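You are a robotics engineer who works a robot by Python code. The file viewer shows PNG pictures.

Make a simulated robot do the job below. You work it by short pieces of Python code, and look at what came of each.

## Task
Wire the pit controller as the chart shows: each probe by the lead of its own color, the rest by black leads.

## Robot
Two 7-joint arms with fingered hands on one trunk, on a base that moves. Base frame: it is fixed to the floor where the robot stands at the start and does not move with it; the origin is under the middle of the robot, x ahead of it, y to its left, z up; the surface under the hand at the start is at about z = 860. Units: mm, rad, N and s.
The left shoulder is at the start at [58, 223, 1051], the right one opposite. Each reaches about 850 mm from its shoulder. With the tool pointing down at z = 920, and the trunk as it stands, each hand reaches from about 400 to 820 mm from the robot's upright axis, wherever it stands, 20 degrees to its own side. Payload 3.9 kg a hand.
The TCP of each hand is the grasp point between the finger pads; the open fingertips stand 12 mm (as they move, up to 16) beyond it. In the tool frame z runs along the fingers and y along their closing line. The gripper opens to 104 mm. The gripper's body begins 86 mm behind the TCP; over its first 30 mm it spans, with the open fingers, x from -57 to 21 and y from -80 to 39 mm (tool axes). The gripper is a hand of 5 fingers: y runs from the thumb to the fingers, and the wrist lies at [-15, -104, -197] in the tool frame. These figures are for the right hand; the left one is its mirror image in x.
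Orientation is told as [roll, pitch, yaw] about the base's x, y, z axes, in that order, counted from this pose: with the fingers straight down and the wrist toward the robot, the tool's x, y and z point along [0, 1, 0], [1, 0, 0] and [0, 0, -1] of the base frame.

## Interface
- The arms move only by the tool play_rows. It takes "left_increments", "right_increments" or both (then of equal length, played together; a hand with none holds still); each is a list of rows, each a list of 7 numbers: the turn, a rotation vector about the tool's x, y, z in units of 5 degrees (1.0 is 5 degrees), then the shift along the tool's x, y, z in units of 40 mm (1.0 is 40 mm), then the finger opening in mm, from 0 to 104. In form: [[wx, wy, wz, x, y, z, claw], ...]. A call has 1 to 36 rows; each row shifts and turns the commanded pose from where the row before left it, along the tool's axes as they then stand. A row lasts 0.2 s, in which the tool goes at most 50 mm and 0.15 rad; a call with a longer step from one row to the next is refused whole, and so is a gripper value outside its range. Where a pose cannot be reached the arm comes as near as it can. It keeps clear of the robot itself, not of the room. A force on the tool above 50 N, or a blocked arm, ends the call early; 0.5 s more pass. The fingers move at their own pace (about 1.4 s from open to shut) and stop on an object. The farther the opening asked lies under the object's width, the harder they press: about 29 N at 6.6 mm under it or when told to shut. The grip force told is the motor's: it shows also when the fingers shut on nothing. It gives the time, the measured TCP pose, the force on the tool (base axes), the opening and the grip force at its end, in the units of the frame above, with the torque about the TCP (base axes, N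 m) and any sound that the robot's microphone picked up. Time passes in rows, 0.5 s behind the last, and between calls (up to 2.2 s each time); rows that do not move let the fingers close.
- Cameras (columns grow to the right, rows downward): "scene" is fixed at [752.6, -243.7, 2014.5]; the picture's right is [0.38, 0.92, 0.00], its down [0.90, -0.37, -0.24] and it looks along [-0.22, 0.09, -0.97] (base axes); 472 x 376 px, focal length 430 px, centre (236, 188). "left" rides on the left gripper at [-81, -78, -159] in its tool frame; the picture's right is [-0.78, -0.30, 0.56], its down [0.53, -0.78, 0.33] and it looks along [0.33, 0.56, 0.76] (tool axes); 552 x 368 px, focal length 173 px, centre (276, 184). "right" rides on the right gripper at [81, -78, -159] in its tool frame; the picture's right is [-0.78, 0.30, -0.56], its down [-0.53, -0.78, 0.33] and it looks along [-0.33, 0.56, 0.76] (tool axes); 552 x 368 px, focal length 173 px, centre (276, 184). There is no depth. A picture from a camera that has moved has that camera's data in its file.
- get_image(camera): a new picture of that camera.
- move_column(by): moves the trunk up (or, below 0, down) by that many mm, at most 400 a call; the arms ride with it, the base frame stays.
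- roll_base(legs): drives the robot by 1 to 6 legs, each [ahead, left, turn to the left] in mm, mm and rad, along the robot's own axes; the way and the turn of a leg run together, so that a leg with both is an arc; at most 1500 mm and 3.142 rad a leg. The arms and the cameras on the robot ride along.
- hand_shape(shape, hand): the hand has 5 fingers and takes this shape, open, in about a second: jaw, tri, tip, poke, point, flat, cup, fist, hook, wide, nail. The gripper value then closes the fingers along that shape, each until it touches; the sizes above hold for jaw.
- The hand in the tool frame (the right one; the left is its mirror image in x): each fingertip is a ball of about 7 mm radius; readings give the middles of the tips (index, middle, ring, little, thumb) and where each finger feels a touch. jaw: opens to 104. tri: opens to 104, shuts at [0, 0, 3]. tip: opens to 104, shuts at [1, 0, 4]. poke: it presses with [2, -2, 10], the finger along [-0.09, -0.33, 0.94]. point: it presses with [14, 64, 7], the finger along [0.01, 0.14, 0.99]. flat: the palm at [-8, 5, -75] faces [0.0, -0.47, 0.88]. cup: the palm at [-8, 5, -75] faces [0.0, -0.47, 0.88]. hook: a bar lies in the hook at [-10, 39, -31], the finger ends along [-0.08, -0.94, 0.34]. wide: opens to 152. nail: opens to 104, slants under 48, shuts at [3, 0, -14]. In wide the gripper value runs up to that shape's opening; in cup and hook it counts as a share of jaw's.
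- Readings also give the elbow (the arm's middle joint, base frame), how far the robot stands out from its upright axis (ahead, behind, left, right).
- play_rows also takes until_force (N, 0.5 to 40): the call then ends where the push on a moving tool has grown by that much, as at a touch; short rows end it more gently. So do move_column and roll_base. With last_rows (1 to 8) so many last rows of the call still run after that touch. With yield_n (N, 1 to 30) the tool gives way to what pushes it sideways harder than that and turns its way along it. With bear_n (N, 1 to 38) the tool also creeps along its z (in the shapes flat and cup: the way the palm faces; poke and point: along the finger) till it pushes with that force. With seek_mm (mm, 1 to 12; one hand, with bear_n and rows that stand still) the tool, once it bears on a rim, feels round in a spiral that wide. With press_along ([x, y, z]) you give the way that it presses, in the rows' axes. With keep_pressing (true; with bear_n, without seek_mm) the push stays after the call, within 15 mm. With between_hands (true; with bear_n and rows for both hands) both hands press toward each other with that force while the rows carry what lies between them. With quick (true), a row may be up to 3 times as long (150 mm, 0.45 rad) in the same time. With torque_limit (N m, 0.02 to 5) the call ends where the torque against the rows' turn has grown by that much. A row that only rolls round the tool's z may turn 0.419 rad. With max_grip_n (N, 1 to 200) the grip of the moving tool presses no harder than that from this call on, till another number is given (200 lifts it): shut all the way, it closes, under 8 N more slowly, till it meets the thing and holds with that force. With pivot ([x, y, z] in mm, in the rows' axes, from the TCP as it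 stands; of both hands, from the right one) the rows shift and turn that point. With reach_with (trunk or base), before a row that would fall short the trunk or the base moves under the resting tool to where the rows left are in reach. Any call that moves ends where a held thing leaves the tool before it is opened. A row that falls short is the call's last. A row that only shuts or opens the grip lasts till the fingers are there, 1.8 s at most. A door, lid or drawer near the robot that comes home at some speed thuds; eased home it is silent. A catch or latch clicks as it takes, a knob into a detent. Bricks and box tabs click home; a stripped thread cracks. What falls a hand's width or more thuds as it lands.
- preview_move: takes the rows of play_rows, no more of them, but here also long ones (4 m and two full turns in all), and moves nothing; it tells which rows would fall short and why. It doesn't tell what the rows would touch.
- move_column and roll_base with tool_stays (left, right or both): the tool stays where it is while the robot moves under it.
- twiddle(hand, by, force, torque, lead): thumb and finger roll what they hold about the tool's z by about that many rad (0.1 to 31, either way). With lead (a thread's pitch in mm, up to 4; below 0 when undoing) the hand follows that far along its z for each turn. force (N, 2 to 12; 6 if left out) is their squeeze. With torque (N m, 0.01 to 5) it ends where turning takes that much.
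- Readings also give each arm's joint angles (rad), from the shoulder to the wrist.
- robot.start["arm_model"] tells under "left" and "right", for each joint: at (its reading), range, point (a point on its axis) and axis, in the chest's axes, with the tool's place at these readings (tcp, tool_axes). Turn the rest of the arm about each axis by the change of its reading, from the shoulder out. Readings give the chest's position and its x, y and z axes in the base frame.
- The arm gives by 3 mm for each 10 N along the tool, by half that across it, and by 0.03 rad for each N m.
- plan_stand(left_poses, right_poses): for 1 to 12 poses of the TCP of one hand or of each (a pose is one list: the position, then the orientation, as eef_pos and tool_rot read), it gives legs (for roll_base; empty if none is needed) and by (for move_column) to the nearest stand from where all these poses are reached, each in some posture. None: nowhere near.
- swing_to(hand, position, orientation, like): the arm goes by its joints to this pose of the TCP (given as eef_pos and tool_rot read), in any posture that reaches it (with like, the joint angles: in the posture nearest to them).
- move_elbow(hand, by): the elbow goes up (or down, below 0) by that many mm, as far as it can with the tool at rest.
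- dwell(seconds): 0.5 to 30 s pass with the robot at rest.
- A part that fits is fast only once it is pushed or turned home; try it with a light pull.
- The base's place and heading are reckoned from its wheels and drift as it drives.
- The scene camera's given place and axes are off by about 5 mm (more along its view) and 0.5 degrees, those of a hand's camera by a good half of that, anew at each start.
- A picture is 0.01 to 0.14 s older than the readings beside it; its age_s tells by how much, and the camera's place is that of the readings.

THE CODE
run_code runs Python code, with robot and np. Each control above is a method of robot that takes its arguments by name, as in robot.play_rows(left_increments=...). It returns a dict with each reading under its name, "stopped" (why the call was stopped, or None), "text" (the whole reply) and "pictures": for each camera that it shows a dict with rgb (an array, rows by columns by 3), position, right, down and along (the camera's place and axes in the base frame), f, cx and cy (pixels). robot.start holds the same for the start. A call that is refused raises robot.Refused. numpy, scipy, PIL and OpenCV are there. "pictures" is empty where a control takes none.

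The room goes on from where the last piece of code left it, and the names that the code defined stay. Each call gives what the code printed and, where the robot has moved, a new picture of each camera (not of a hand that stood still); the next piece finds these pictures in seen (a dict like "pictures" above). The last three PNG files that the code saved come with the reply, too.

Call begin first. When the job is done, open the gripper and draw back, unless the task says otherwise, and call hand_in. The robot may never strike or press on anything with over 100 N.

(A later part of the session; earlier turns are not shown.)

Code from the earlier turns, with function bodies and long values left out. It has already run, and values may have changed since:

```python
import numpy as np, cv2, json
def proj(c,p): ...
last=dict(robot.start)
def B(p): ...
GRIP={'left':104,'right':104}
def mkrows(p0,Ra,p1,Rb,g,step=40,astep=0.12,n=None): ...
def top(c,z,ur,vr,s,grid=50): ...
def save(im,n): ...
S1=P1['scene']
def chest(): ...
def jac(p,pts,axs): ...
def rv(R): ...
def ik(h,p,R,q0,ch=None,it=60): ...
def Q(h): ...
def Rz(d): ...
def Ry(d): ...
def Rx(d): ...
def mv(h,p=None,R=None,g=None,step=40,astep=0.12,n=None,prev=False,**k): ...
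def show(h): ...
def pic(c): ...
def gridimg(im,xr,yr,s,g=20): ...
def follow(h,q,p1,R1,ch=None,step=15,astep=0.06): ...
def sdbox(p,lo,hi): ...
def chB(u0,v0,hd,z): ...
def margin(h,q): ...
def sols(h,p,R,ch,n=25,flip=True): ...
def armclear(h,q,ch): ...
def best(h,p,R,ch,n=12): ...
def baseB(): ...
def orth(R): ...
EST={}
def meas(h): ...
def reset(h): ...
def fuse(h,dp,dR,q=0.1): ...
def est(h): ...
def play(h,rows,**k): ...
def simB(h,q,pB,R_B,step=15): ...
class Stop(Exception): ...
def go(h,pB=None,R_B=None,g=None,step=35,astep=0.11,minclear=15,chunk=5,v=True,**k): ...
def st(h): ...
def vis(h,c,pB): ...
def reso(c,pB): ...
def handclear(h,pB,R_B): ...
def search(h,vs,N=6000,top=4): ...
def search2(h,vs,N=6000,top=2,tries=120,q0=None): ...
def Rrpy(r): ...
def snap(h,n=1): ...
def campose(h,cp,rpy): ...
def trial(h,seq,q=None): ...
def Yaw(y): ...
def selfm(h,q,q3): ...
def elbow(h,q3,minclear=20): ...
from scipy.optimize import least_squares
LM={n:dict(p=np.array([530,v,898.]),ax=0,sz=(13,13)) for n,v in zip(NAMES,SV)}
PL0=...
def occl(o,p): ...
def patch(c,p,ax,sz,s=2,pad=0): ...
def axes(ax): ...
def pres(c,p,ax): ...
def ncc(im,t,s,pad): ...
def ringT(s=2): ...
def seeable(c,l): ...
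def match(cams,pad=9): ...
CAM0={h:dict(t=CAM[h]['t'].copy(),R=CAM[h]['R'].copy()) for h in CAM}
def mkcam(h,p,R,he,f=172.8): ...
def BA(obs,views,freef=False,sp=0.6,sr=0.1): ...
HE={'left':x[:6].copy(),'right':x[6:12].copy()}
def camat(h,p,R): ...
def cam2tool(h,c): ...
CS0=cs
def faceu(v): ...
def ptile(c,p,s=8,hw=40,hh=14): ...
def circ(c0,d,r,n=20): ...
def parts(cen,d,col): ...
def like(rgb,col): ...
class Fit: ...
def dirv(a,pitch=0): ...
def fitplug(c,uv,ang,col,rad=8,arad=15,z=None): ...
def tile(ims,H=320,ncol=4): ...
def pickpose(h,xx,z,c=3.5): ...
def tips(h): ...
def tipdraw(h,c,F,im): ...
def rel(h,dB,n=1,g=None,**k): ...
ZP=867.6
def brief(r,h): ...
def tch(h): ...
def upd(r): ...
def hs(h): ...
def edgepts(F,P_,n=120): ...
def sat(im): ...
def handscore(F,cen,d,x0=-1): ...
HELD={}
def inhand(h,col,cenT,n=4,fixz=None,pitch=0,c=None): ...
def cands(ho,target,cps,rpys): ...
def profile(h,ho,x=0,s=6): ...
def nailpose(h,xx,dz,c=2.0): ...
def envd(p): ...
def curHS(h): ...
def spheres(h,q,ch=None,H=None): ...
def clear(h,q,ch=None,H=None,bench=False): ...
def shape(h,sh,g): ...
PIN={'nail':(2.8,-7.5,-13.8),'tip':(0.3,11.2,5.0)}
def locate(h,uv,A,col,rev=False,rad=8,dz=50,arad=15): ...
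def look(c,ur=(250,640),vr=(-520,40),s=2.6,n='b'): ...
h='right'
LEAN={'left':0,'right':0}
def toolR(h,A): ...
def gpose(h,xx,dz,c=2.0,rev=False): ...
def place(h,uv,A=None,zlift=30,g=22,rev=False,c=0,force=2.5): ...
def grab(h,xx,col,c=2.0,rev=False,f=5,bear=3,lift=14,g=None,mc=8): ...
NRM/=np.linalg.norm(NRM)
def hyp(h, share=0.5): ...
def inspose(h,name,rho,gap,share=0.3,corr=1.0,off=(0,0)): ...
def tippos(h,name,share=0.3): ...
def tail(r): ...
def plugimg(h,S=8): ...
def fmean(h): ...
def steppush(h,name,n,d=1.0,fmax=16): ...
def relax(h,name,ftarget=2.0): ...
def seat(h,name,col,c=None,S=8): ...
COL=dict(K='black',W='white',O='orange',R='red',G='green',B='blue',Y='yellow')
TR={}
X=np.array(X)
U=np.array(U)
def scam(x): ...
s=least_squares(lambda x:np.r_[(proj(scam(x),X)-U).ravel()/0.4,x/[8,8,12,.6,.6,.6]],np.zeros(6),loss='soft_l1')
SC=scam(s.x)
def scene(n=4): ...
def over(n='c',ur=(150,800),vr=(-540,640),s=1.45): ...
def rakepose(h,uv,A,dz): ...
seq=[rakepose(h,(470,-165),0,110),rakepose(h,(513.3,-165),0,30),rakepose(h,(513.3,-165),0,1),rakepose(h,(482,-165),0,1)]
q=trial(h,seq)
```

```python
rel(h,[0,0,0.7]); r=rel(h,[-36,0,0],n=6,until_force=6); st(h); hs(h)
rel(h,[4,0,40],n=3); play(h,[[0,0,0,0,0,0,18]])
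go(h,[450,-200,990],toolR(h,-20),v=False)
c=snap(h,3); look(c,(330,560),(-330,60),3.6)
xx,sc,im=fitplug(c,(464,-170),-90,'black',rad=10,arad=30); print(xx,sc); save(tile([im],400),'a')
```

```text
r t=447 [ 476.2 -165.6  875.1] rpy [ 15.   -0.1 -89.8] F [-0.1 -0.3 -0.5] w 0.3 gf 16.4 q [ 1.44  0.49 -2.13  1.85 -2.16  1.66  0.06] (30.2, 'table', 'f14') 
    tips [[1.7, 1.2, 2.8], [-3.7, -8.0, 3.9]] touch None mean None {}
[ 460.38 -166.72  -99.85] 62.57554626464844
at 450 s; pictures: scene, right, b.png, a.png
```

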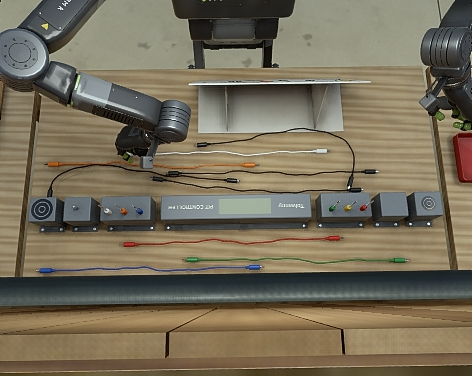

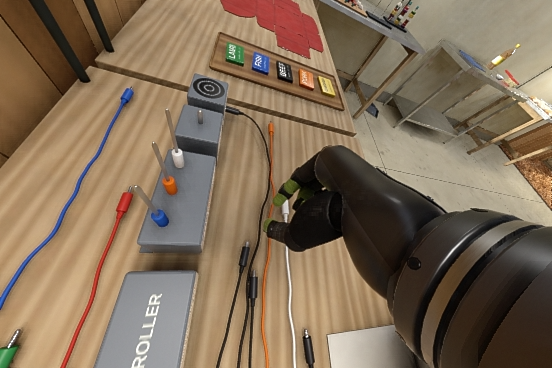

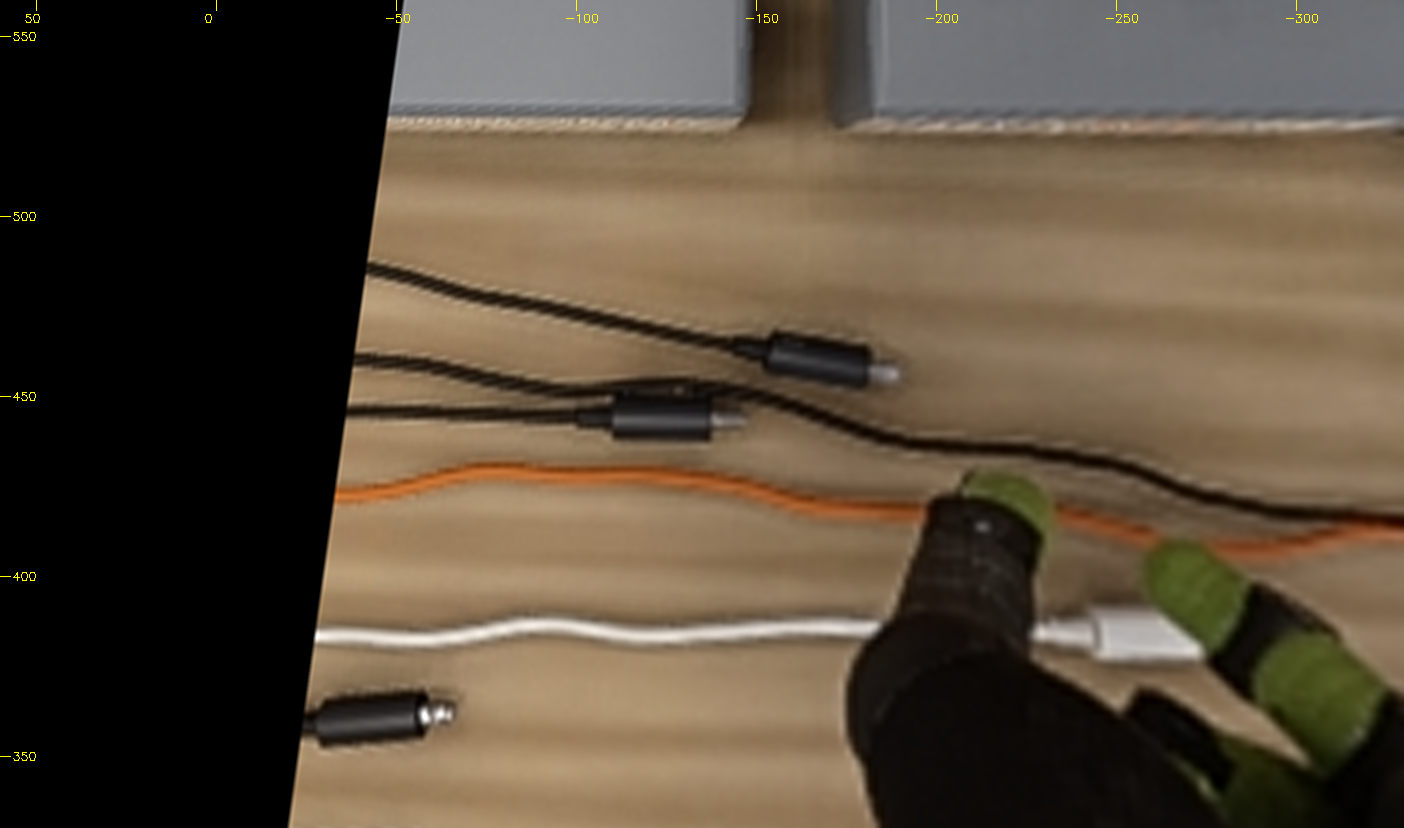

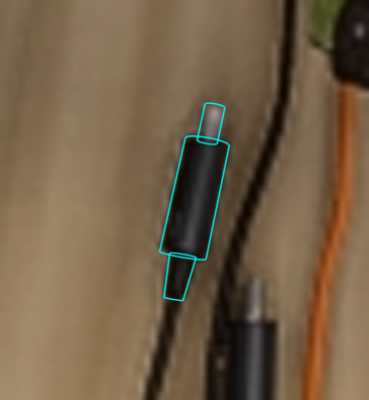

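```python
for ln in (-15,-20,-25):
    LEAN[h]=ln; print(ln,trial(h,[gpose(h,xx+[-20,0,0],110,-4),gpose(h,xx,0,-4)]))
```

```text
r [ 440. -169.  983.] [ 15.   0. 170.] True (73.4, 'chart', 'wrist') 0.13 [ 1.53  0.58 -1.86  1.47 -1.12  1.78  1.13] sees [29] [-366] res 0.08
r [ 460. -169.  873.] [ 15.   0. 170.] True (15.9, 'probe', 'cam') 0.25 [ 1.33  0.44 -1.92  1.17 -1.23  1.66  0.95] sees [-82] [-280] res 0.06
-15 [ 1.33  0.44 -1.92  1.17 -1.23  1.66  0.95]
r [ 440. -169.  982.] [ 20.   0. 170.] True (72.4, 'chart', 'wrist') 0.11 [ 1.53  0.53 -1.88  1.44 -1.14  1.82  1.18] sees [-8] [-366] res 0.06
r [ 460. -169.  872.] [ 20.   0. 170.] True (14.1, 'dev', 'f20') 0.21 [ 1.33  0.39 -1.94  1.13 -1.24  1.71  1.  ] sees [-82] [-280] res 0.09
-20 [ 1.33  0.39 -1.94  1.13 -1.24  1.71  1.  ]
r [ 440. -168.  982.] [ 25.   0. 170.] True (70.9, 'chart', 'wrist') 0.09 [ 1.52  0.48 -1.9   1.41 -1.15  1.86  1.23] sees [-8] [-366] res 0.05
r [ 460. -168.  872.] [ 25.   0. 170.] True (8.8, 'dev', 'f20') 0.17 [ 1.32  0.34 -1.96  1.07 -1.26  1.75  1.04] sees [-82] [-280] res 0.12
-25 [ 1.32  0.34 -1.96  1.07 -1.26  1.75  1.04]
at 450 s; pictures: none, as the robot has not moved
```

```python
LEAN[h]=-17
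go(h,*gpose(h,xx+[-20,0,0],110,-4),g=16,v=False)
if Q(h)[2]>-2.0: elbow(h,-2.1)
xx,im=locate(h,xx[:2],xx[2],'black',rad=2.5,arad=0)
cenT=grab(h,xx+[0.7,0,0],'black',c=-3,f=4,bear=4,lift=16)
save(tile([im,plugimg(h)],400),'a')
```

```text
elbow dz 16 [ 0.8  1.2 -0.3] r t=455 [ 440.3 -168.3  982.4] rpy [ 16.8  -0.1 170.2] F [-0.8  1.  -0.9] w 17.6 gf 0.1 q [ 1.67  0.51 -2.09  1.47 -0.99  1.68  1.08] (86.4, 'probe', 'f21') 
  plug [ 460.9 -165.1 -100.3] score 63.50
r t=458 [ 460.8 -166.5  875.6] rpy [ 16.9  -0.2 169.8] F [-1.  -0.6  0.9] w 17.1 gf 0.0 q [ 1.46  0.37 -2.17  1.16 -1.03  1.56  0.93] (19.9, 'dev', 'f20') stopped in row 4 (right hand): the force on the tool changed by as much as was asked; the commanded pose now lies on the row's line, as far along as the tool got
    tips [[-0.3, 15.0, 4.1], [0.2, -15.3, 2.8]] touch None mean None {}
Traceback (most recent call last):
  File "code69", line 6, in <module>
    cenT=grab(h,xx+[0.7,0,0],'black',c=-3,f=4,bear=4,lift=16)
  File "code56", line 10, in grab
    if p[2]-pt[2]>2.4: raise Stop('stands high by %.1f'%(p[2]-pt[2]))
                       ^^^^^^^^^^^^^^^^^^^^^^^^^^^^^^^^^^^^^^^^^^^^^^
Stop: stands high by 3.1
at 458 s; pictures: scene, right
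```

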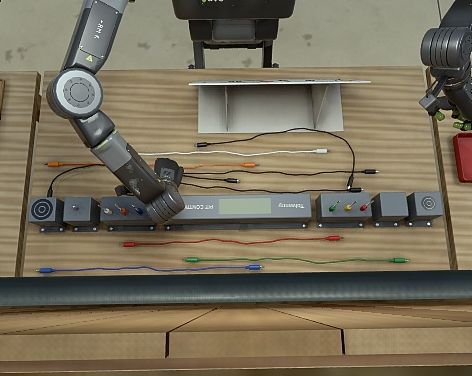

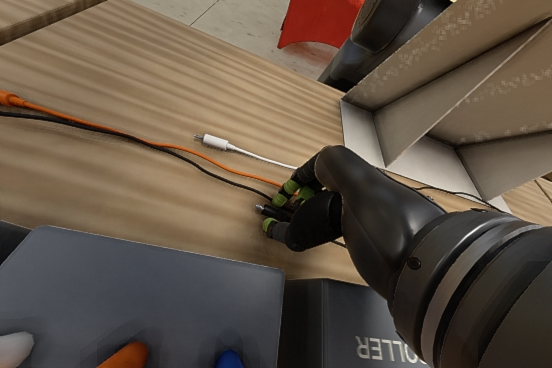

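```python
def close(h,xx,col,f=4,bear=4,lift=16):
    g=GRIP[h]; sh=last[h+'_shape']
    r=play(h,[[0,0,0,0,0,0,g]]+[[0,0,0,0,0,0,0]]*2,max_grip_n=f,bear_n=bear); st(h); hs(h)
    p,R=est(h); cenT=R.T@(np.r_[xx[:2],ZP]-p); cenT[2]=(cenT[2]+2*PIN[sh][2])/3; cenT[1]=-1
    HELD[h]=dict(cen=cenT,d=R.T@dirv(xx[2]),col=col,t0=last['time_s'])
    rel(h,[0,0,lift],n=max(2,int(lift/8))); st(h); hs(h); return cenT
rel(h,[0,0,1.2]); rel(h,[4.5,-0.8,0],n=2); r=rel(h,[0,0,-7],n=6,until_force=3); st(h); hs(h)
i0=plugimg(h) if h in HELD else None
if est(h)[0][2]<874:
    cenT=close(h,xx+[3,0,0],'black'); save(tile([plugimg(h)],400),'a')
```

```text
r t=461 [ 467.  -168.   872.3] rpy [ 16.9  -0.1 169.7] F [0.  0.5 0.2] w 17.2 gf 0.0 q [ 1.45  0.35 -2.17  1.13 -1.03  1.57  0.91] (16.0, 'dev', 'f20') stopped in row 6 (right hand): the force on the tool changed by as much as was asked; the commanded pose now lies on the row's line, as far along as the tool got
    tips [[-0.3, 15.0, 4.1], [0.2, -15.3, 2.8]] touch [None, None, None, None, [-5.9, -18.2, 11.7]] mean None {}
r t=463 [ 466.8 -167.7  872.9] rpy [ 16.9   0.1 169.7] F [0.6 0.1 5. ] w 5.6 gf 4.5 q [ 1.45  0.35 -2.17  1.13 -1.03  1.57  0.91] (16.3, 'dev', 'f20') 
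    tips [[0.7, 9.4, 3.7], [-0.4, -13.0, 2.8]] touch [[0.0, 5.3, 5.6], None, None, None, [-1.2, -10.6, 7.9]] mean [0.6 0.3 3.5] {}
r t=464 [ 467.1 -167.8  887.6] rpy [ 16.9   0.  169.7] F [0.3 0.1 0. ] w 6.1 gf 2.9 q [ 1.48  0.37 -2.16  1.16 -1.03  1.59  0.92] (28.9, 'dev', 'f16') 
    tips [[0.7, 9.4, 3.7], [-0.4, -13.0, 2.8]] touch [[0.2, 3.4, 4.3], None, None, None, [0.7, -7.3, 4.9]] mean None {}
at 464 s; pictures: scene, right, a.png
```

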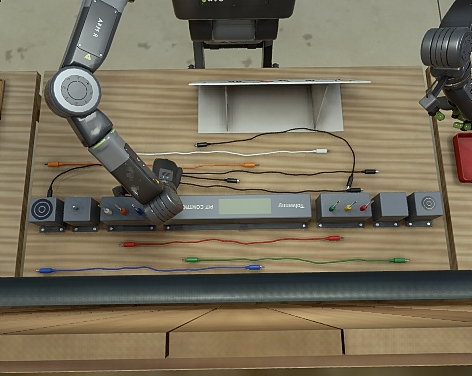

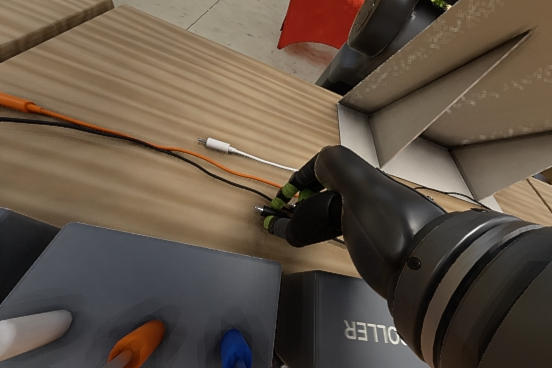

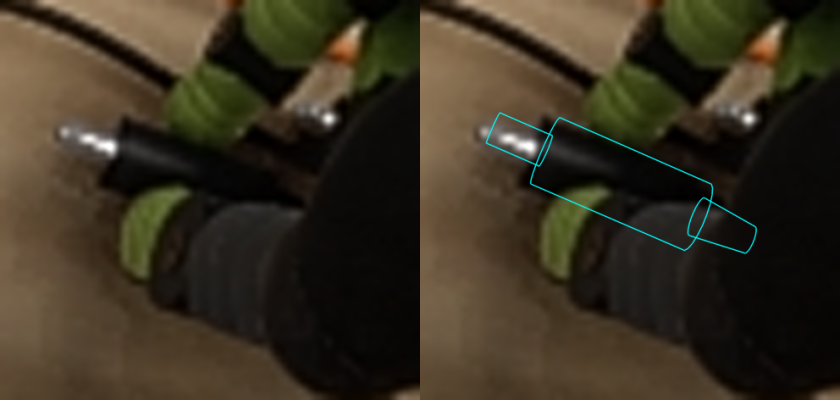

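```python
go(h,*gpose(h,np.array([440,-180,-98]),50,-3),step=25)
LEAN[h]=0
go(h,*gpose(h,np.array([440,-300,-92]),60,-3),step=30)
go(h,*gpose(h,np.array([455,-380,-90]),35,-3),step=30); hs(h)
place(h,[456,-383],-90,g=18,c=-3)
go(h,[420,-370,990],toolR(h,-90),v=False); shape(h,'nail',22)
xx,im=locate(h,(456,-383),-90,'black'); save(tile([im],400),'a'); look(snap(h))
print(simB(h,Q(h),*gpose(h,xx,0,3))[1:]); over()
```

```text
r t=465 [ 439.5 -181.   922.9] rpy [ 17.   0. 172.] F [-0.4 -0.1 -0.6] w 6.0 gf 2.6 q [ 1.59  0.48 -2.17  1.41 -1.05  1.58  1.  ] (48.3, 'probe', 'f21') 
r t=467 [ 440.  -302.7  933. ] rpy [  0.   -0.1 178.1] F [0.1 0.  0.5] w 6.9 gf 2.9 q [ 1.63  0.84 -2.16  1.41 -1.11  1.61  0.47] (39.6, 'probe', 'f21') 
r t=468 [ 454.9 -383.3  906.7] rpy [ -0.1   0.2 179.9] F [-0.1  0.1 -0.4] w 6.9 gf 2.8 q [ 1.55  0.86 -2.17  1.16 -1.17  1.63  0.19] (45.3, 'dev', 'f16') 
    tips [[0.1, 10.1, 4.0], [0.8, -12.9, 3.4]] touch [[0.7, 4.7, 5.3], None, None, None, [1.5, -8.2, 4.5]] mean None {}
r t=471 [ 454.8 -385.7  874.2] rpy [  0.   -0.2 179.9] F [ 0.9 -0.5  2.1] w 6.3 gf 2.7 q [ 1.46  0.81 -2.16  1.07 -1.17  1.59  0.15] (26.7, 'probe', 'f21') stopped in row 5 (right hand): the force on the tool changed by as much as was asked; the commanded pose now lies on the row's line, as far along as the tool got
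    tips [[0.3, 16.2, 5.1], [-0.1, -16.8, 3.3]] touch None mean None {}
  plug [ 453.7 -385.8  -89.2] score 44.61
(True, (8.6, 'probe', 'f21'), 0.394655663623537)
at 479 s; pictures: scene, right, a.png, b.png, c.png
```

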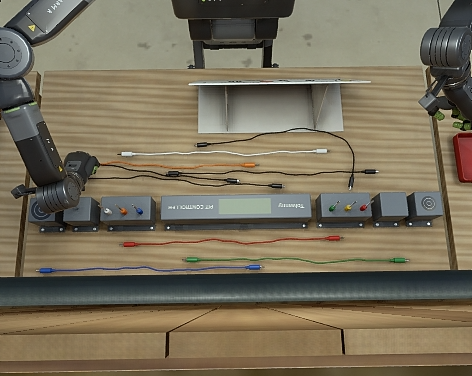

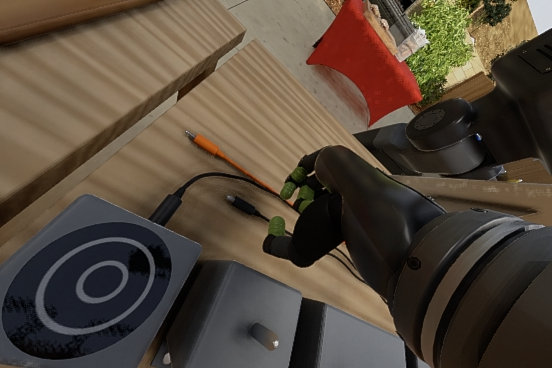

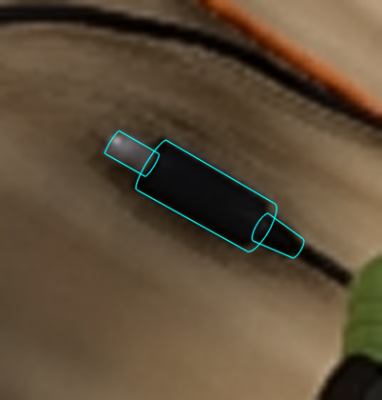

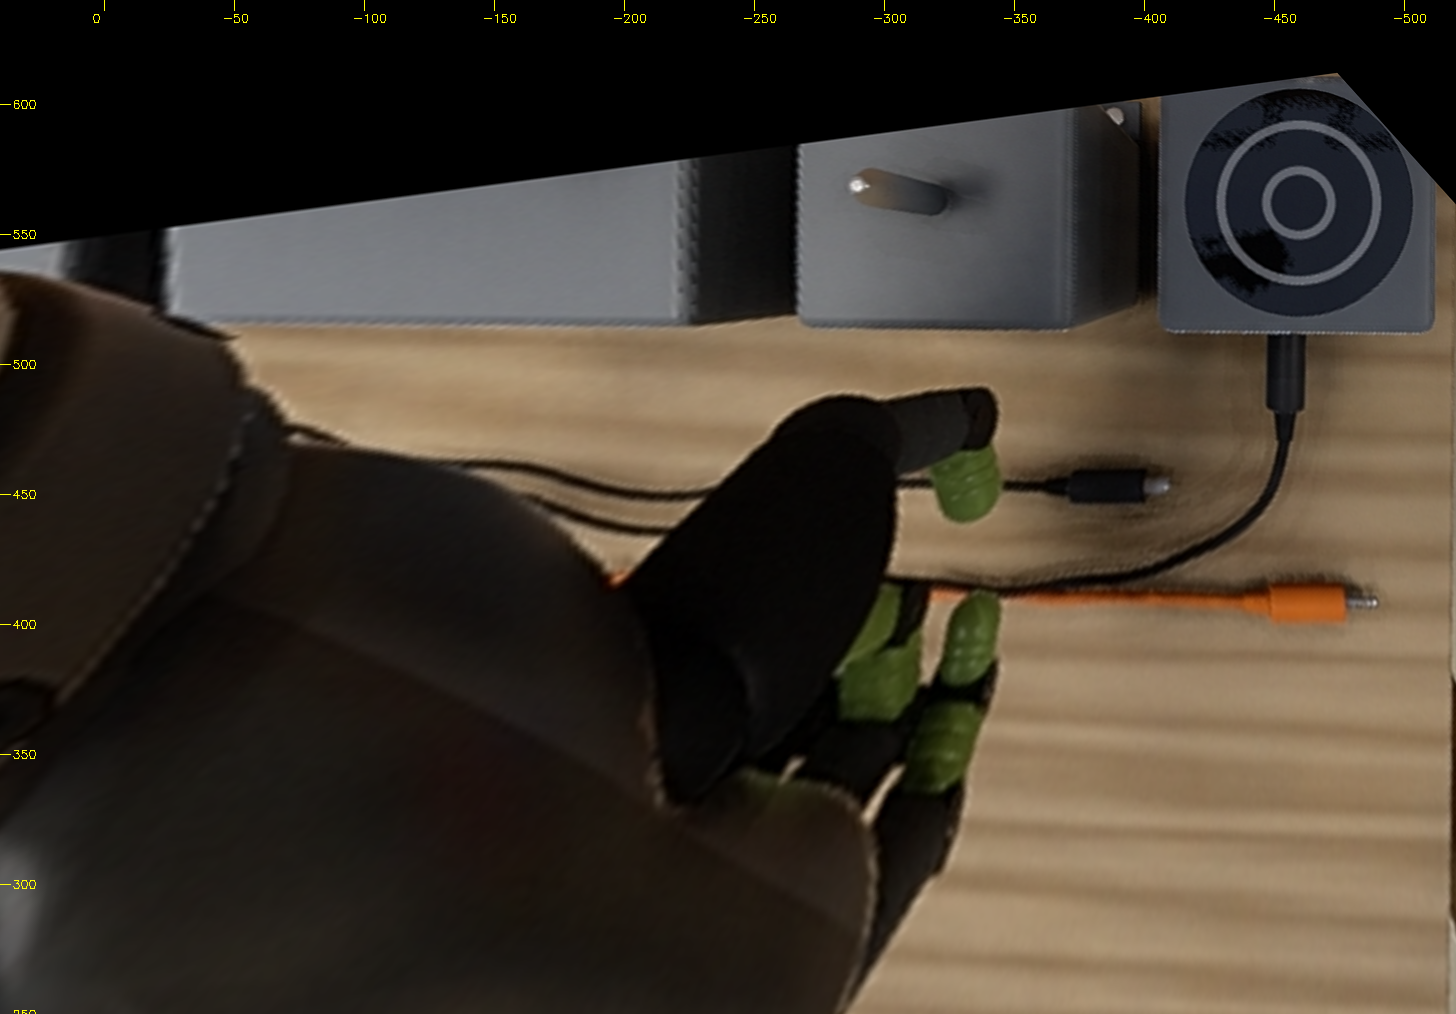

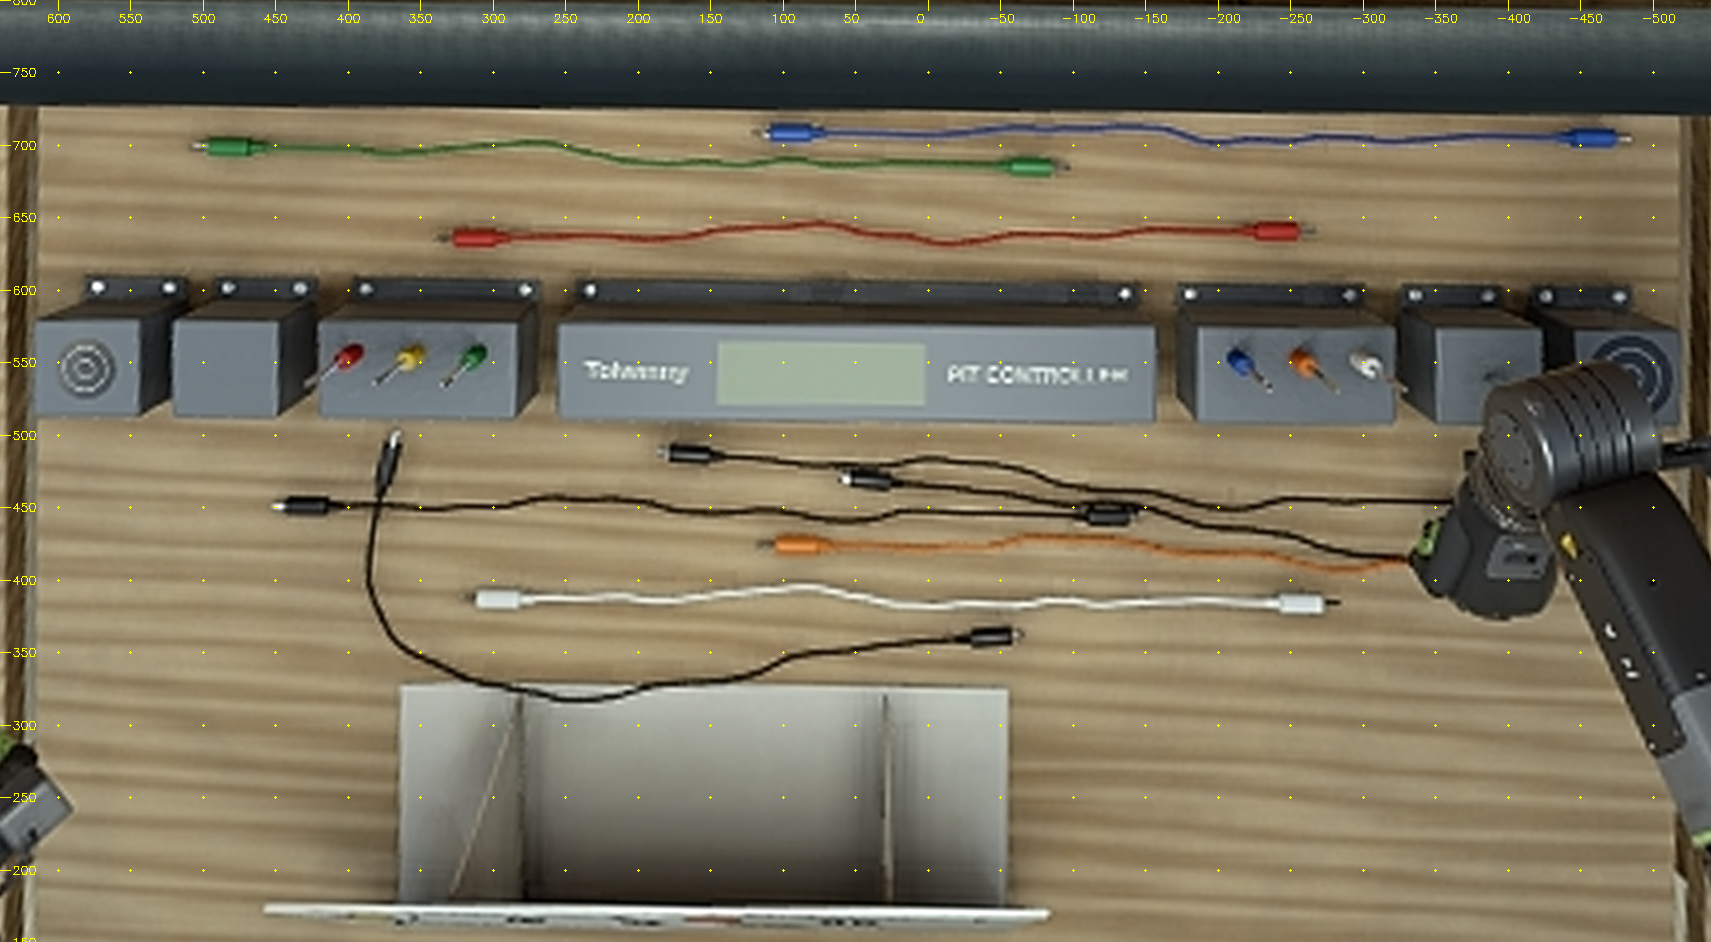

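```python
def measure(h,n=3):
    col=HELD[h]['col']; c0=HELD[h]['cen'].copy(); res=[]
    for i in range(n):
        if i: play(h,[[0,0,0,0,0,0,GRIP[h]]]*3)
        im=inhand(h,col,c0,n=2); res.append((HELD[h]['cen'],HELD[h]['d']))
    cen=np.mean([r[0] for r in res],0); d=np.mean([r[1] for r in res],0); d/=np.linalg.norm(d)
    HELD[h].update(cen=cen,d=d,tip=cen+d*(23.5 if col=='black' else 28)); return im
def lineup(h,name,rho,gap=22,mc=15):
    H=HELD[h]
    if 'tip' not in H: H['tip']=H['cen']+H['d']*(23.5 if H['col']=='black' else 28)
    go(h,*inspose(h,name,rho,gap,corr=0),step=25,minclear=mc); return measure(h)
def insert(h,name,rho,fmax=13.5,share=0.3,corr=0.5,off=(0,0),mc=12):
    L=9.5 if HELD[h]['col']=='black' else 14
    qs,ok,cl,mg=simB(h,Q(h),*inspose(h,name,rho,-L+2,share,corr,off)); print('  end clearance',cl,round(mg,2))
    if cl[0]<mc or not ok: raise Stop('no room')
    go(h,*inspose(h,name,rho,7,share,corr,off),step=12,v=False,minclear=mc)
    for i in range(2): play(h,[[0,0,0,0,0,0,0]],max_grip_n=16)
    go(h,*inspose(h,name,rho,4,share,corr,off),step=12,v=False,minclear=mc); e0=dict(EST[h]); print('  start',tippos(h,name,share).round(1))
    r=rel(h,NRM*(4+L),n=9,until_force=3.5)
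    # keep the filtered sideways place; only the depth is new
    dp=EST[h]['p']-e0['p']; n_=B(NRM); EST[h]['p']=e0['p']+n_*(dp@n_)+0.3*(dp-n_*(dp@n_)); EST[h]['R']=e0['R']
    print('  touch at',tippos(h,name,share).round(1),r.get('heard',''))
    return pushhome(h,name,fmax,snapped='snap' in str(r.get('heard','')))
def step1(h,name,d):
    e=EST[h]; rows=mkrows(e['p'],e['R'],e['p']+B(NRM*d),e['R'],GRIP[h],n=1)+[[0,0,0,0,0,0,GRIP[h]]]*2
    r=play(h,rows); f=fmean(h); EST[h]['var']+=0.1
    print('   d %.1f'%tippos(h,name)[0],'F',f.round(1),'w',last[h+'_gripper_width'],r.get('heard',''),r['stopped'] or ''); return f,r
def pushhome(h,name,fmax=13.5,snapped=False):
    extra=0
    for i in range(18):
        f,r=step1(h,name,1.2 if not snapped else 0.8)
        if r['stopped']: return False
        if snapped: extra+=1
        snapped|='snap' in str(r.get('heard','')) or 'click' in str(r.get('heard',''))
        if snapped and ((extra>=1 and -f[0]>10.5) or extra>=4): break
        if -f[0]>fmax: break
        if abs(f[1])>5 or abs(f[2])>5: break
    return snapped
def letgo(h,name,g=20,rho=0,pull=1.5,rise=32):
    for i in range(8):
        f=-fmean(h)[0]
        if f<-pull+0.5: break
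        step1(h,name,-float(np.clip((f+pull)*0.3,0.5,3)))
    ok=-fmean(h)[0]<-pull+0.5; print('  holds a light pull:',ok)
    rel(h,NRM*0.7); play(h,[[0,0,0,0,0,0,g]]*2); hs(h); HELD.pop(h,None)
    zt=est(h)[1][:,2]; r=rel(h,-zt*rise-NRM*2,n=4,until_force=5); st(h); return ok
LEAN[h]=0
cenT=grab(h,xx,'black',c=3,f=5,bear=3,lift=22)
play(h,[[0,0,0,0,0,0,0]],max_grip_n=12)
go(h,[435,-375,905],toolR(h,-90),step=20,v=False)
go(h,[440,-361,895],Rx(20)@toolR(h,0),step=20); hs(h)
im=lineup(h,'dDAMPER',25); save(tile([im],400),'a')
```

```text
r t=483 [ 456.2 -379.4  854.3] rpy [   0.1    0.1 -179.2] F [ 0.5 -0.4  1. ] w 21.8 gf 0.0 q [ 1.4   0.79 -2.13  1.03 -1.2   1.57  0.14] (9.6, 'probe', 'f21') stopped in row 6 (right hand): the force on the tool changed by as much as was asked; the commanded pose now lies on the row's line, as far along as the tool got
    tips [[2.7, 17.4, -13.2], [3.2, -19.0, -15.1]] touch None mean None {}
    tips [[4.5, 8.9, -13.5], [3.4, -13.0, -14.4]] touch [[2.8, 3.1, -12.4], None, None, None, [2.9, -8.0, -14.3]] mean [-0.2 -0.2  1.1] {}
r t=486 [ 454.1 -380.5  872.9] rpy [   0.     0.1 -179.2] F [ 1.1 -0.5 -1.1] w 6.6 gf 5.2 q [ 1.45  0.82 -2.12  1.09 -1.2   1.6   0.16] (24.9, 'dev', 'f16') 
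    tips [[4.5, 8.9, -13.5], [3.4, -13.0, -14.4]] touch [[1.9, 3.8, -10.9], None, None, None, [3.2, -7.4, -13.2]] mean None {}
r t=494 [ 440.4 -360.5  894.7] rpy [  0.1  19.9 -90.1] F [ 0.9  0.1 -0.5] w 4.4 gf 11.6 q [ 1.59  1.22 -2.12  1.84 -1.97  1.25 -0.81] (55.4, 'table', 'f1') 
    tips [[6.1, 7.8, -13.1], [5.2, -13.0, -14.8]] touch [[5.5, 2.9, -10.5], None, None, None, [4.8, -6.6, -10.1]] mean None {}
r t=494 [ 472.  -354.2  888.9] rpy [ -0.1  25.  -90.4] F [ 0.5 -0.8  0.2] w 4.4 gf 12.0 q [ 1.56  1.15 -2.08  1.69 -1.83  1.18 -0.93] (44.6, 'dev', 'f6') 
  inhand [  8.15  -3.16 -13.32] yaw -4.1 tip [ 31.59  -4.85 -13.32] score 1.69
  inhand [  8.26  -3.09 -13.32] yaw -4.4 tip [ 31.69  -4.88 -13.32] score 1.69
  inhand [  8.13  -3.15 -13.32] yaw -4.1 tip [ 31.57  -4.81 -13.32] score 1.68
at 496 s; pictures: scene, right, a.png
```

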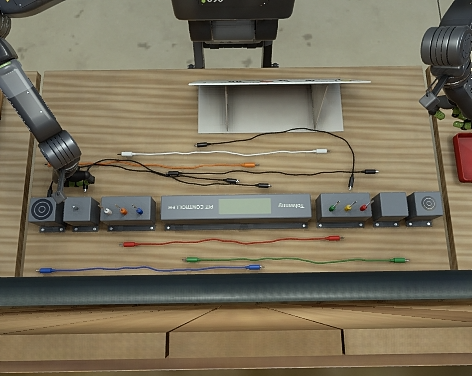

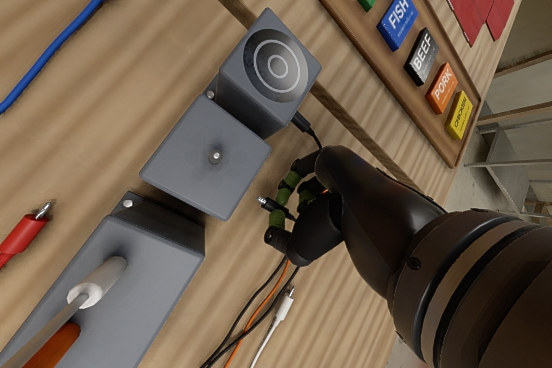

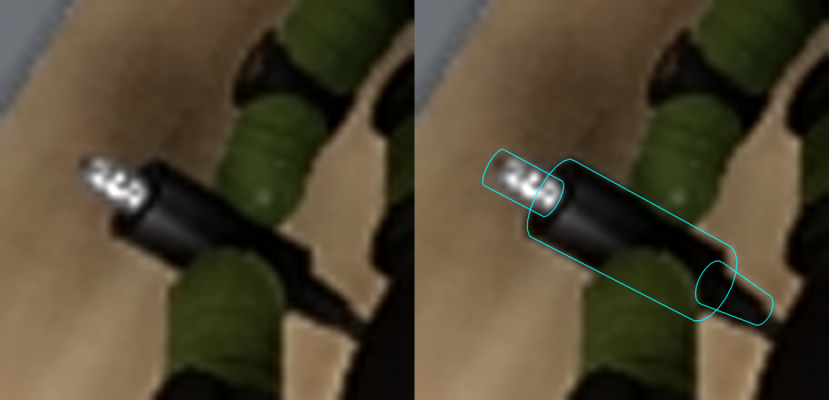

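```python
def measure(h,n=3):
    col=HELD[h]['col']; c0=HELD[h]['cen'].copy(); res=[];T=[];TP=[]
    for i in range(n):
        play(h,[[0,0,0,0,0,0,GRIP[h]]]*2)
        t=last.get(h+'_touch')
        if not t or t[0] is None or t[4] is None: raise Stop('no touch %s'%t)
        T.append([t[0],t[4]]); TP.append(tips(h)[[0,4]])
        im=inhand(h,col,c0,n=2); res.append((HELD[h]['cen'],HELD[h]['d']))
    cen=np.mean([r[0] for r in res],0); d=np.mean([r[1] for r in res],0); d/=np.linalg.norm(d)
    T=np.mean(T,0); TP=np.mean(TP,0); o=CAM0[h]['t']+HE[h][:3]; ry=(cen-o)/(cen-o)[2]
    if last[h+'_shape']=='nail':
        ym=0.6*T[:,1].mean()+0.4*(TP[:,1].mean()+0.3); za=cen[2]+(ym-cen[1])/ry[1]
        zb=np.clip(-14.5+(T[:,2].mean()+14.5)*0.65,-16.5,-11.8); z=0.65*zb+0.35*za
    else:
        za=cen[2]+(T[:,1].mean()-cen[1])/ry[1]; zb=T[:,2].mean()+0.7; z=0.65*zb+0.35*za
    cen=cen+ry*(z-cen[2]); print('  touch',T.round(1).tolist(),'tips',TP.round(1).tolist(),'za %.1f zb %.1f'%(za,zb),'->',cen.round(1))
    HELD[h].update(cen=cen,d=d,tip=cen+d*(23.5 if col=='black' else 28)); return im
im=measure(h)
ok=insert(h,'dDAMPER',25); print(ok); st(h); hs(h)
```

```text
inhand [  8.13  -3.18 -13.32] yaw -4.0 tip [ 31.57  -4.84 -13.32] score 1.62
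  inhand [  8.2   -3.17 -13.32] yaw -4.1 tip [ 31.64  -4.84 -13.32] score 1.64
  inhand [  7.53  -3.   -13.32] yaw -5.7 tip [ 30.91  -5.35 -13.32] score 1.65
  touch [[5.2, 3.6, -10.9], [3.7, -6.8, -9.9]] tips [[6.1, 7.8, -13.1], [5.2, -13.0, -14.8]] za -11.0 zb -11.8 -> [  7.1  -2.2 -11.6]
  end clearance (20.5, 'dev', 'f6') 0.49
  start [-4.1  0.4 -0.3]
  touch at [ 0.7 -0.2 -0.3] 
   d 2.7 F [-1.3  0.3  1.5] w 2.6  
   d 3.5 F [-0.8  0.4  1. ] w 2.4  
   d 3.9 F [-3.1  0.2  1.3] w 2.9  
   d 4.4 F [-3.9  0.2  1.3] w 2.9  
   d 4.8 F [-4.9  0.4  1.2] w 2.7  
   d 5.6 F [-5.1  0.8  1.2] w 2.7  
   d 6.6 F [-6.3  0.   1. ] w 2.7  
   d 7.2 F [-7.8  0.   1.5] w 2.7  
   d 7.6 F [-8.9 -0.1  0.8] w 2.7  
   d 7.8 F [-9.3  0.5  1.6] w 3.1  
   d 8.4 F [-11.7   0.9   0.5] w 2.9  
   d 8.9 F [-12.1   0.6   1.6] w 3.1  
   d 9.8 F [-11.7   0.8   1.6] w 3.1  
   d 10.9 F [-13.3   1.1   2.7] w 3.2  
   d 12.3 F [-13.3   1.3   2.7] w 3.2  
   d 14.4 F [-9.9  1.1  2.5] w 3.2 snap 
   d 15.4 F [-11.1   1.9   2.4] w 3.1  
True
r t=514 [ 508.1 -359.7  889.3] rpy [  0.5  24.7 -92.4] F [-10.9   1.6   3.3] w 3.1 gf 16.9 q [ 1.53  1.06 -2.04  1.53 -1.77  1.17 -0.96] (14.1, 'dev', 'f4') 
    tips [[3.5, 6.9, -13.0], [4.1, -12.8, -14.6]] touch [[1.3, 3.0, -10.0], None, None, None, [4.3, -7.4, -11.2]] mean [-11.1   1.9   2.4] {}
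at 514 s; pictures: scene, right
```

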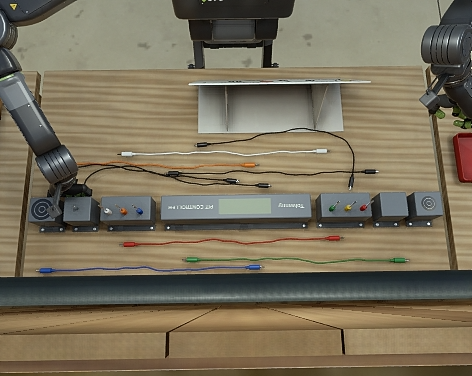

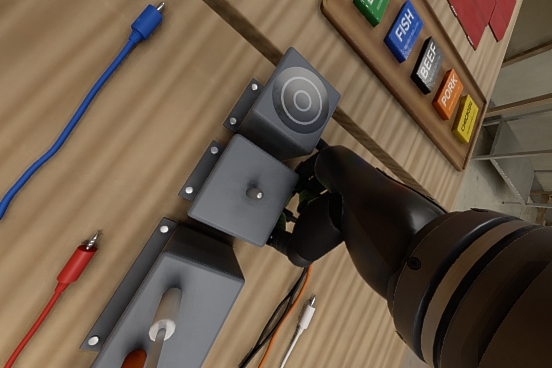

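```python
letgo(h,'dDAMPER')
go(h,[430,-400,960],Yaw(-70),v=False); go(h,[400,-450,940],Yaw(-70)); i1=seat(h,'dDAMPER','black'); i2=seat(h,'dFAN','black')
save(tile([i1,i2],400,1),'a'); over()
```

```text
d 13.9 F [-7.4  0.9  2.3] w 3.2  
   d 12.8 F [-4.4  0.4  2.6] w 3.2  
   d 12.6 F [-1.5 -0.   2.3] w 3.2  
   d 12.9 F [ 0.9 -0.3  2.2] w 3.2  
   d 12.9 F [2.9 0.6 1.8] w 3.2  
  holds a light pull: True
    tips [[2.7, 17.0, -13.9], [3.2, -17.8, -15.0]] touch None mean [0.5 0.4 0.8] {}
r t=521 [ 503.4 -372.8  918.1] rpy [  0.6  24.8 -92.3] F [-0.4  0.2 -0.4] w 20.0 gf 0.1 q [ 1.59  1.13 -2.02  1.58 -1.77  1.23 -1.  ] (23.2, 'dev', 'f2') 
r t=524 [ 399.7 -449.6  939.1] rpy [ -0.1   0.1 -70. ] F [ 0.3 -0.1 -0.1] w 20.0 gf 0.0 q [ 1.65  1.5  -2.14  2.06 -2.44  1.38 -1.11] (110.4, 'table', 'f0') 
  seat dDAMPER gap 0.00 score 42.52 cam [-75.  16. 196.]
  seat dFAN gap 0.00 score 55.48 cam [-74. 106. 196.]
at 524 s; pictures: scene, right, a.png, c.png
```

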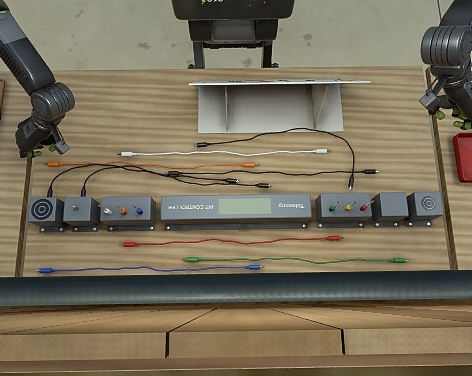

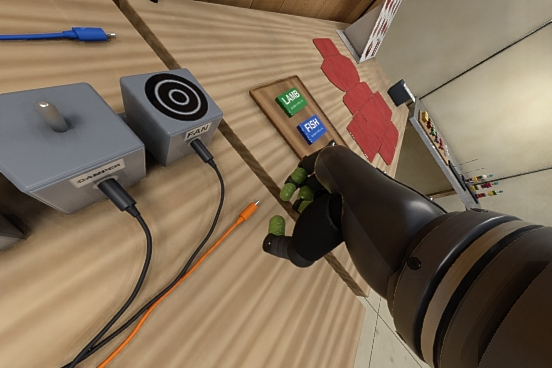

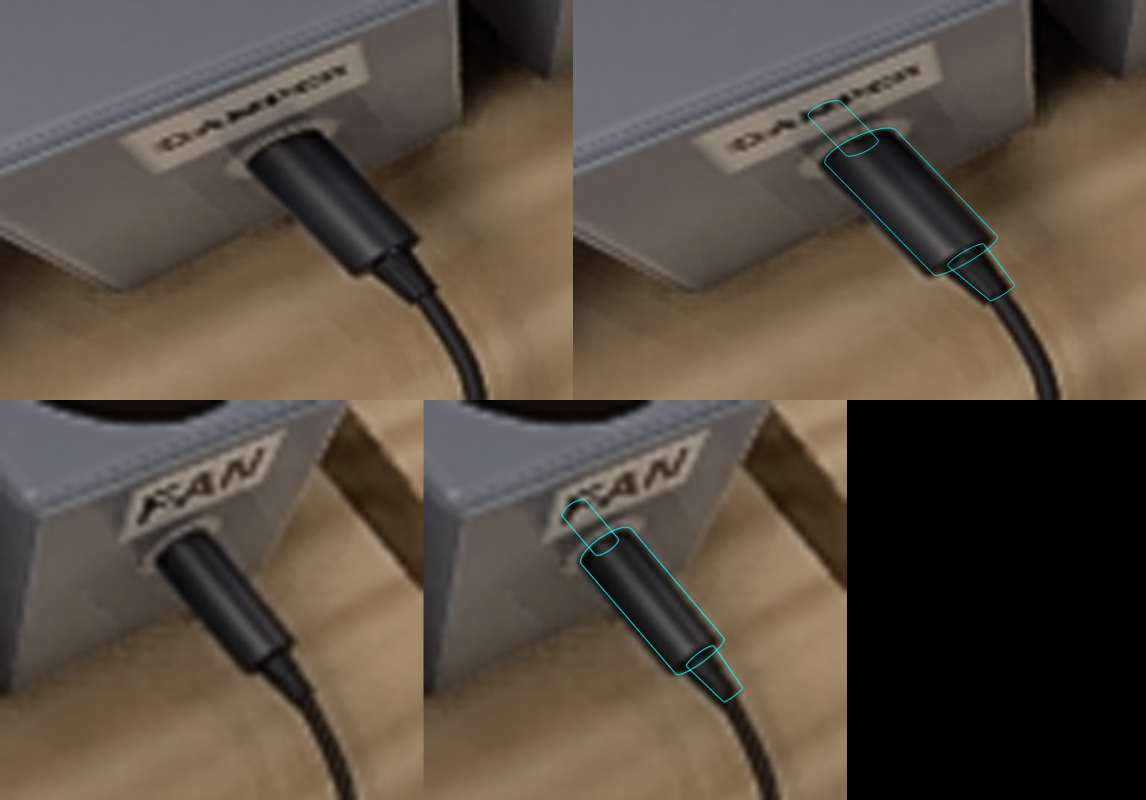

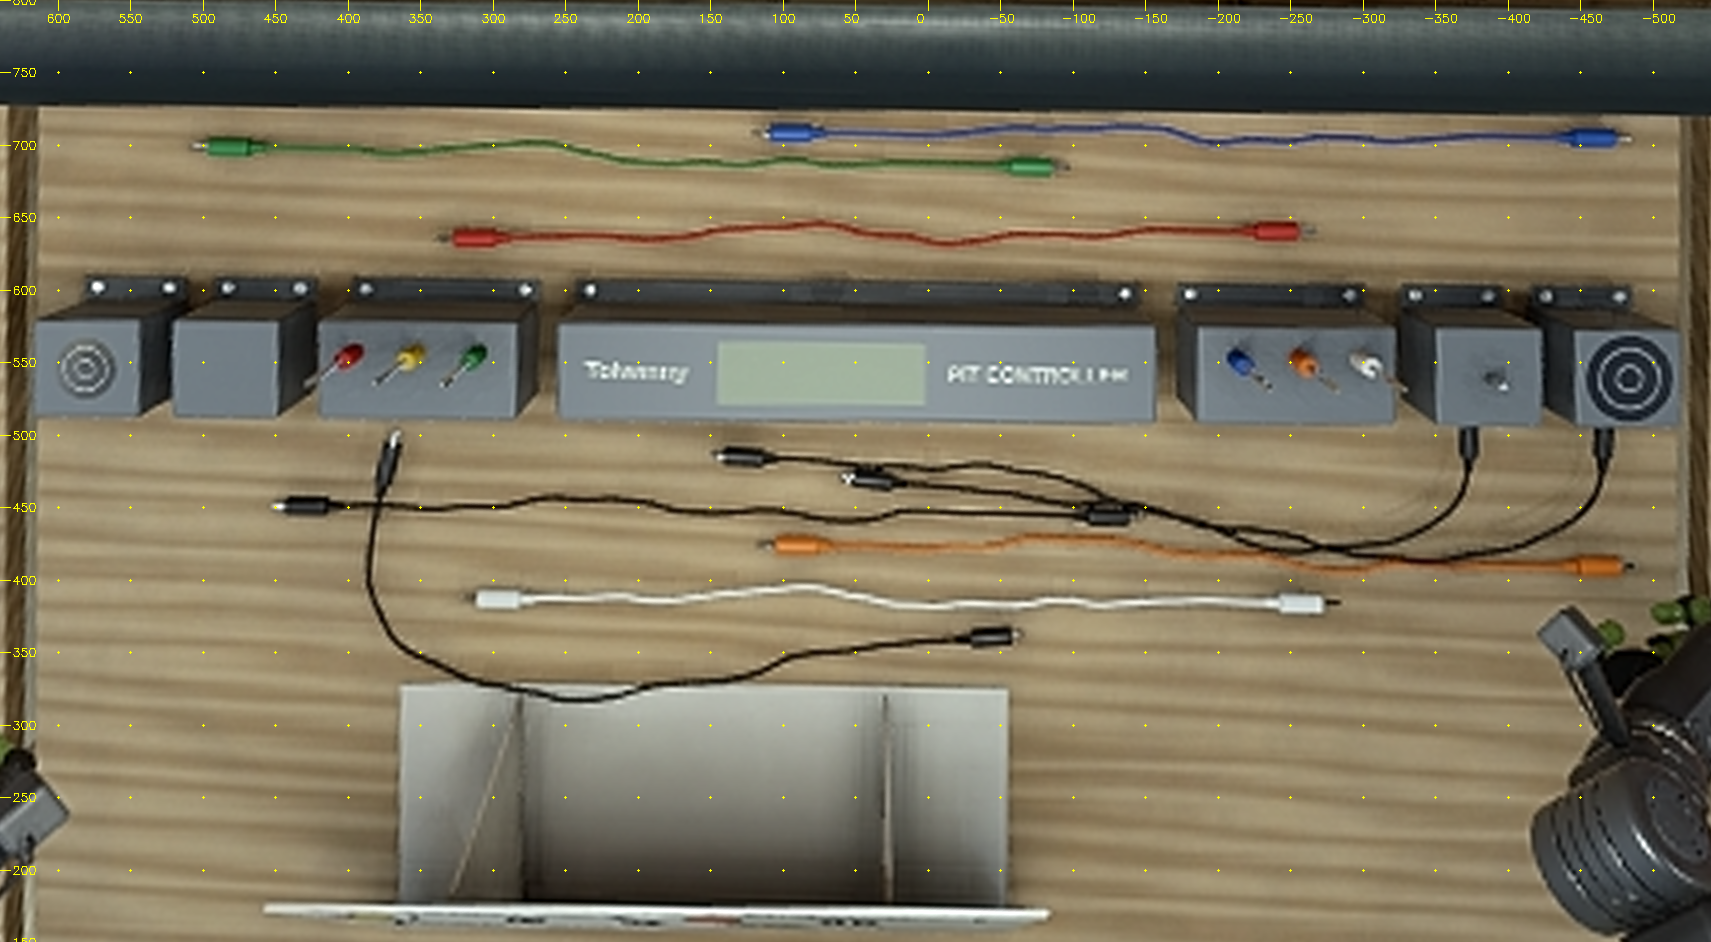

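```python
LEAN[h]=0
go(h,[370,-330,1000],Yaw(-120),v=False); shape(h,'tip',18)
go(h,[375,-260,980],toolR(h,-90))
if Q(h)[2]>-2.0: elbow(h,-2.1)
xx,im=locate(h,TR['WR'][:2],-90,'white',rad=2.5,arad=0)
cenT=grab(h,xx,'white',c=2,f=4,bear=5,lift=24); print(cenT)
i1=inhand(h,'white',cenT)
go(h,[395,-270,915],toolR(h,-60),step=25,v=False)
go(h,[440,-276,915],toolR(h,0),step=25); hs(h)
im2=lineup(h,'white',0); save(tile([im,i1,im2],400),'a')
```

```text
r t=533 [ 375.7 -260.7  980.6] rpy [ -0.    0.1 179.9] F [ 0.1 -0.1  0.7] w 17.3 gf 0.2 q [ 1.61  1.   -1.94  1.8  -1.18  1.7   0.75] (118.1, 'probe', 'wrist') 
elbow dz 20 [ 0.2 -1.1 -0.2] r t=534 [ 376.1 -261.3  980.5] rpy [ -0.1   0.1 179.9] F [ 0.4 -0.2  0.2] w 17.3 gf 0.0 q [ 1.72  0.97 -2.1   1.8  -1.13  1.63  0.72] (117.8, 'probe', 'wrist') 
  plug [ 383.8 -256.3  -89.9] score 70.49
r t=538 [ 384.  -253.8  873.6] rpy [  -0.1    0.  -179.6] F [-0.4 -0.4 -0.1] w 17.4 gf 0.1 q [ 1.48  0.84 -2.12  1.61 -1.22  1.45  0.64] (28.0, 'table', 'f0') stopped in row 6 (right hand): the force on the tool changed by as much as was asked; the commanded pose now lies on the row's line, as far along as the tool got
    tips [[0.4, 16.2, 3.7], [-0.3, -17.8, 3.3]] touch None mean None {}
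    tips [[1.0, 11.0, 3.6], [0.5, -11.7, 3.1]] touch [[2.6, 9.2, 7.0], None, None, None, [0.2, -7.2, 5.2]] mean [-0.2 -0.4  2.4] {}
r t=541 [ 382.8 -253.3  894.9] rpy [  -0.1    0.1 -179.6] F [-0.1 -0.3 -0.7] w 5.7 gf 4.3 q [ 1.52  0.87 -2.11  1.66 -1.21  1.48  0.66] (48.6, 'table', 'f0') 
    tips [[1.0, 11.0, 3.6], [0.5, -11.7, 3.1]] touch [[1.2, 5.7, 4.8], None, None, None, [0.4, -5.7, 4.7]] mean None {}
[ 3.66 -0.82  5.06]
  inhand [ 2.93 -0.71  5.06] yaw 1.2 tip [30.93 -0.11  5.06] score 1.52
r t=546 [ 440.3 -276.4  915.2] rpy [ -0.1  -0.1 -90. ] F [0.6 0.1 0.2] w 4.8 gf 4.0 q [ 1.64  0.8  -2.23  1.95 -2.    1.6  -0.32] (45.1, 'probe', 'cam') 
    tips [[1.0, 11.0, 3.6], [-0.2, -12.4, 4.0]] touch [[1.6, 5.1, 5.1], None, None, None, [-0.3, -7.3, 6.2]] mean None {}
r t=547 [ 470.1 -276.3  903.9] rpy [ -0.1  -0.1 -90.2] F [-0.2  0.5 -0.2] w 7.0 gf 3.8 q [ 1.6   0.75 -2.21  1.82 -1.99  1.56 -0.38] (21.7, 'probe', 'cam') 
  inhand [ 0.9  -2.04  5.06] yaw 6.8 tip [28.7   1.28  5.06] score 1.49
  inhand [ 0.96 -2.08  5.06] yaw 7.2 tip [28.74  1.45  5.06] score 1.44
  inhand [ 0.76 -2.38  5.06] yaw 8.3 tip [28.46  1.67  5.06] score 1.44
  touch [[0.8, 4.8, 6.3], [0.2, -4.9, 5.7]] tips [[0.9, 10.4, 4.0], [0.7, -10.8, 2.9]] za 9.3 zb 6.7 -> [-0.4 -0.9  7.6]
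at 549 s; pictures: scene, right, left, a.png
```

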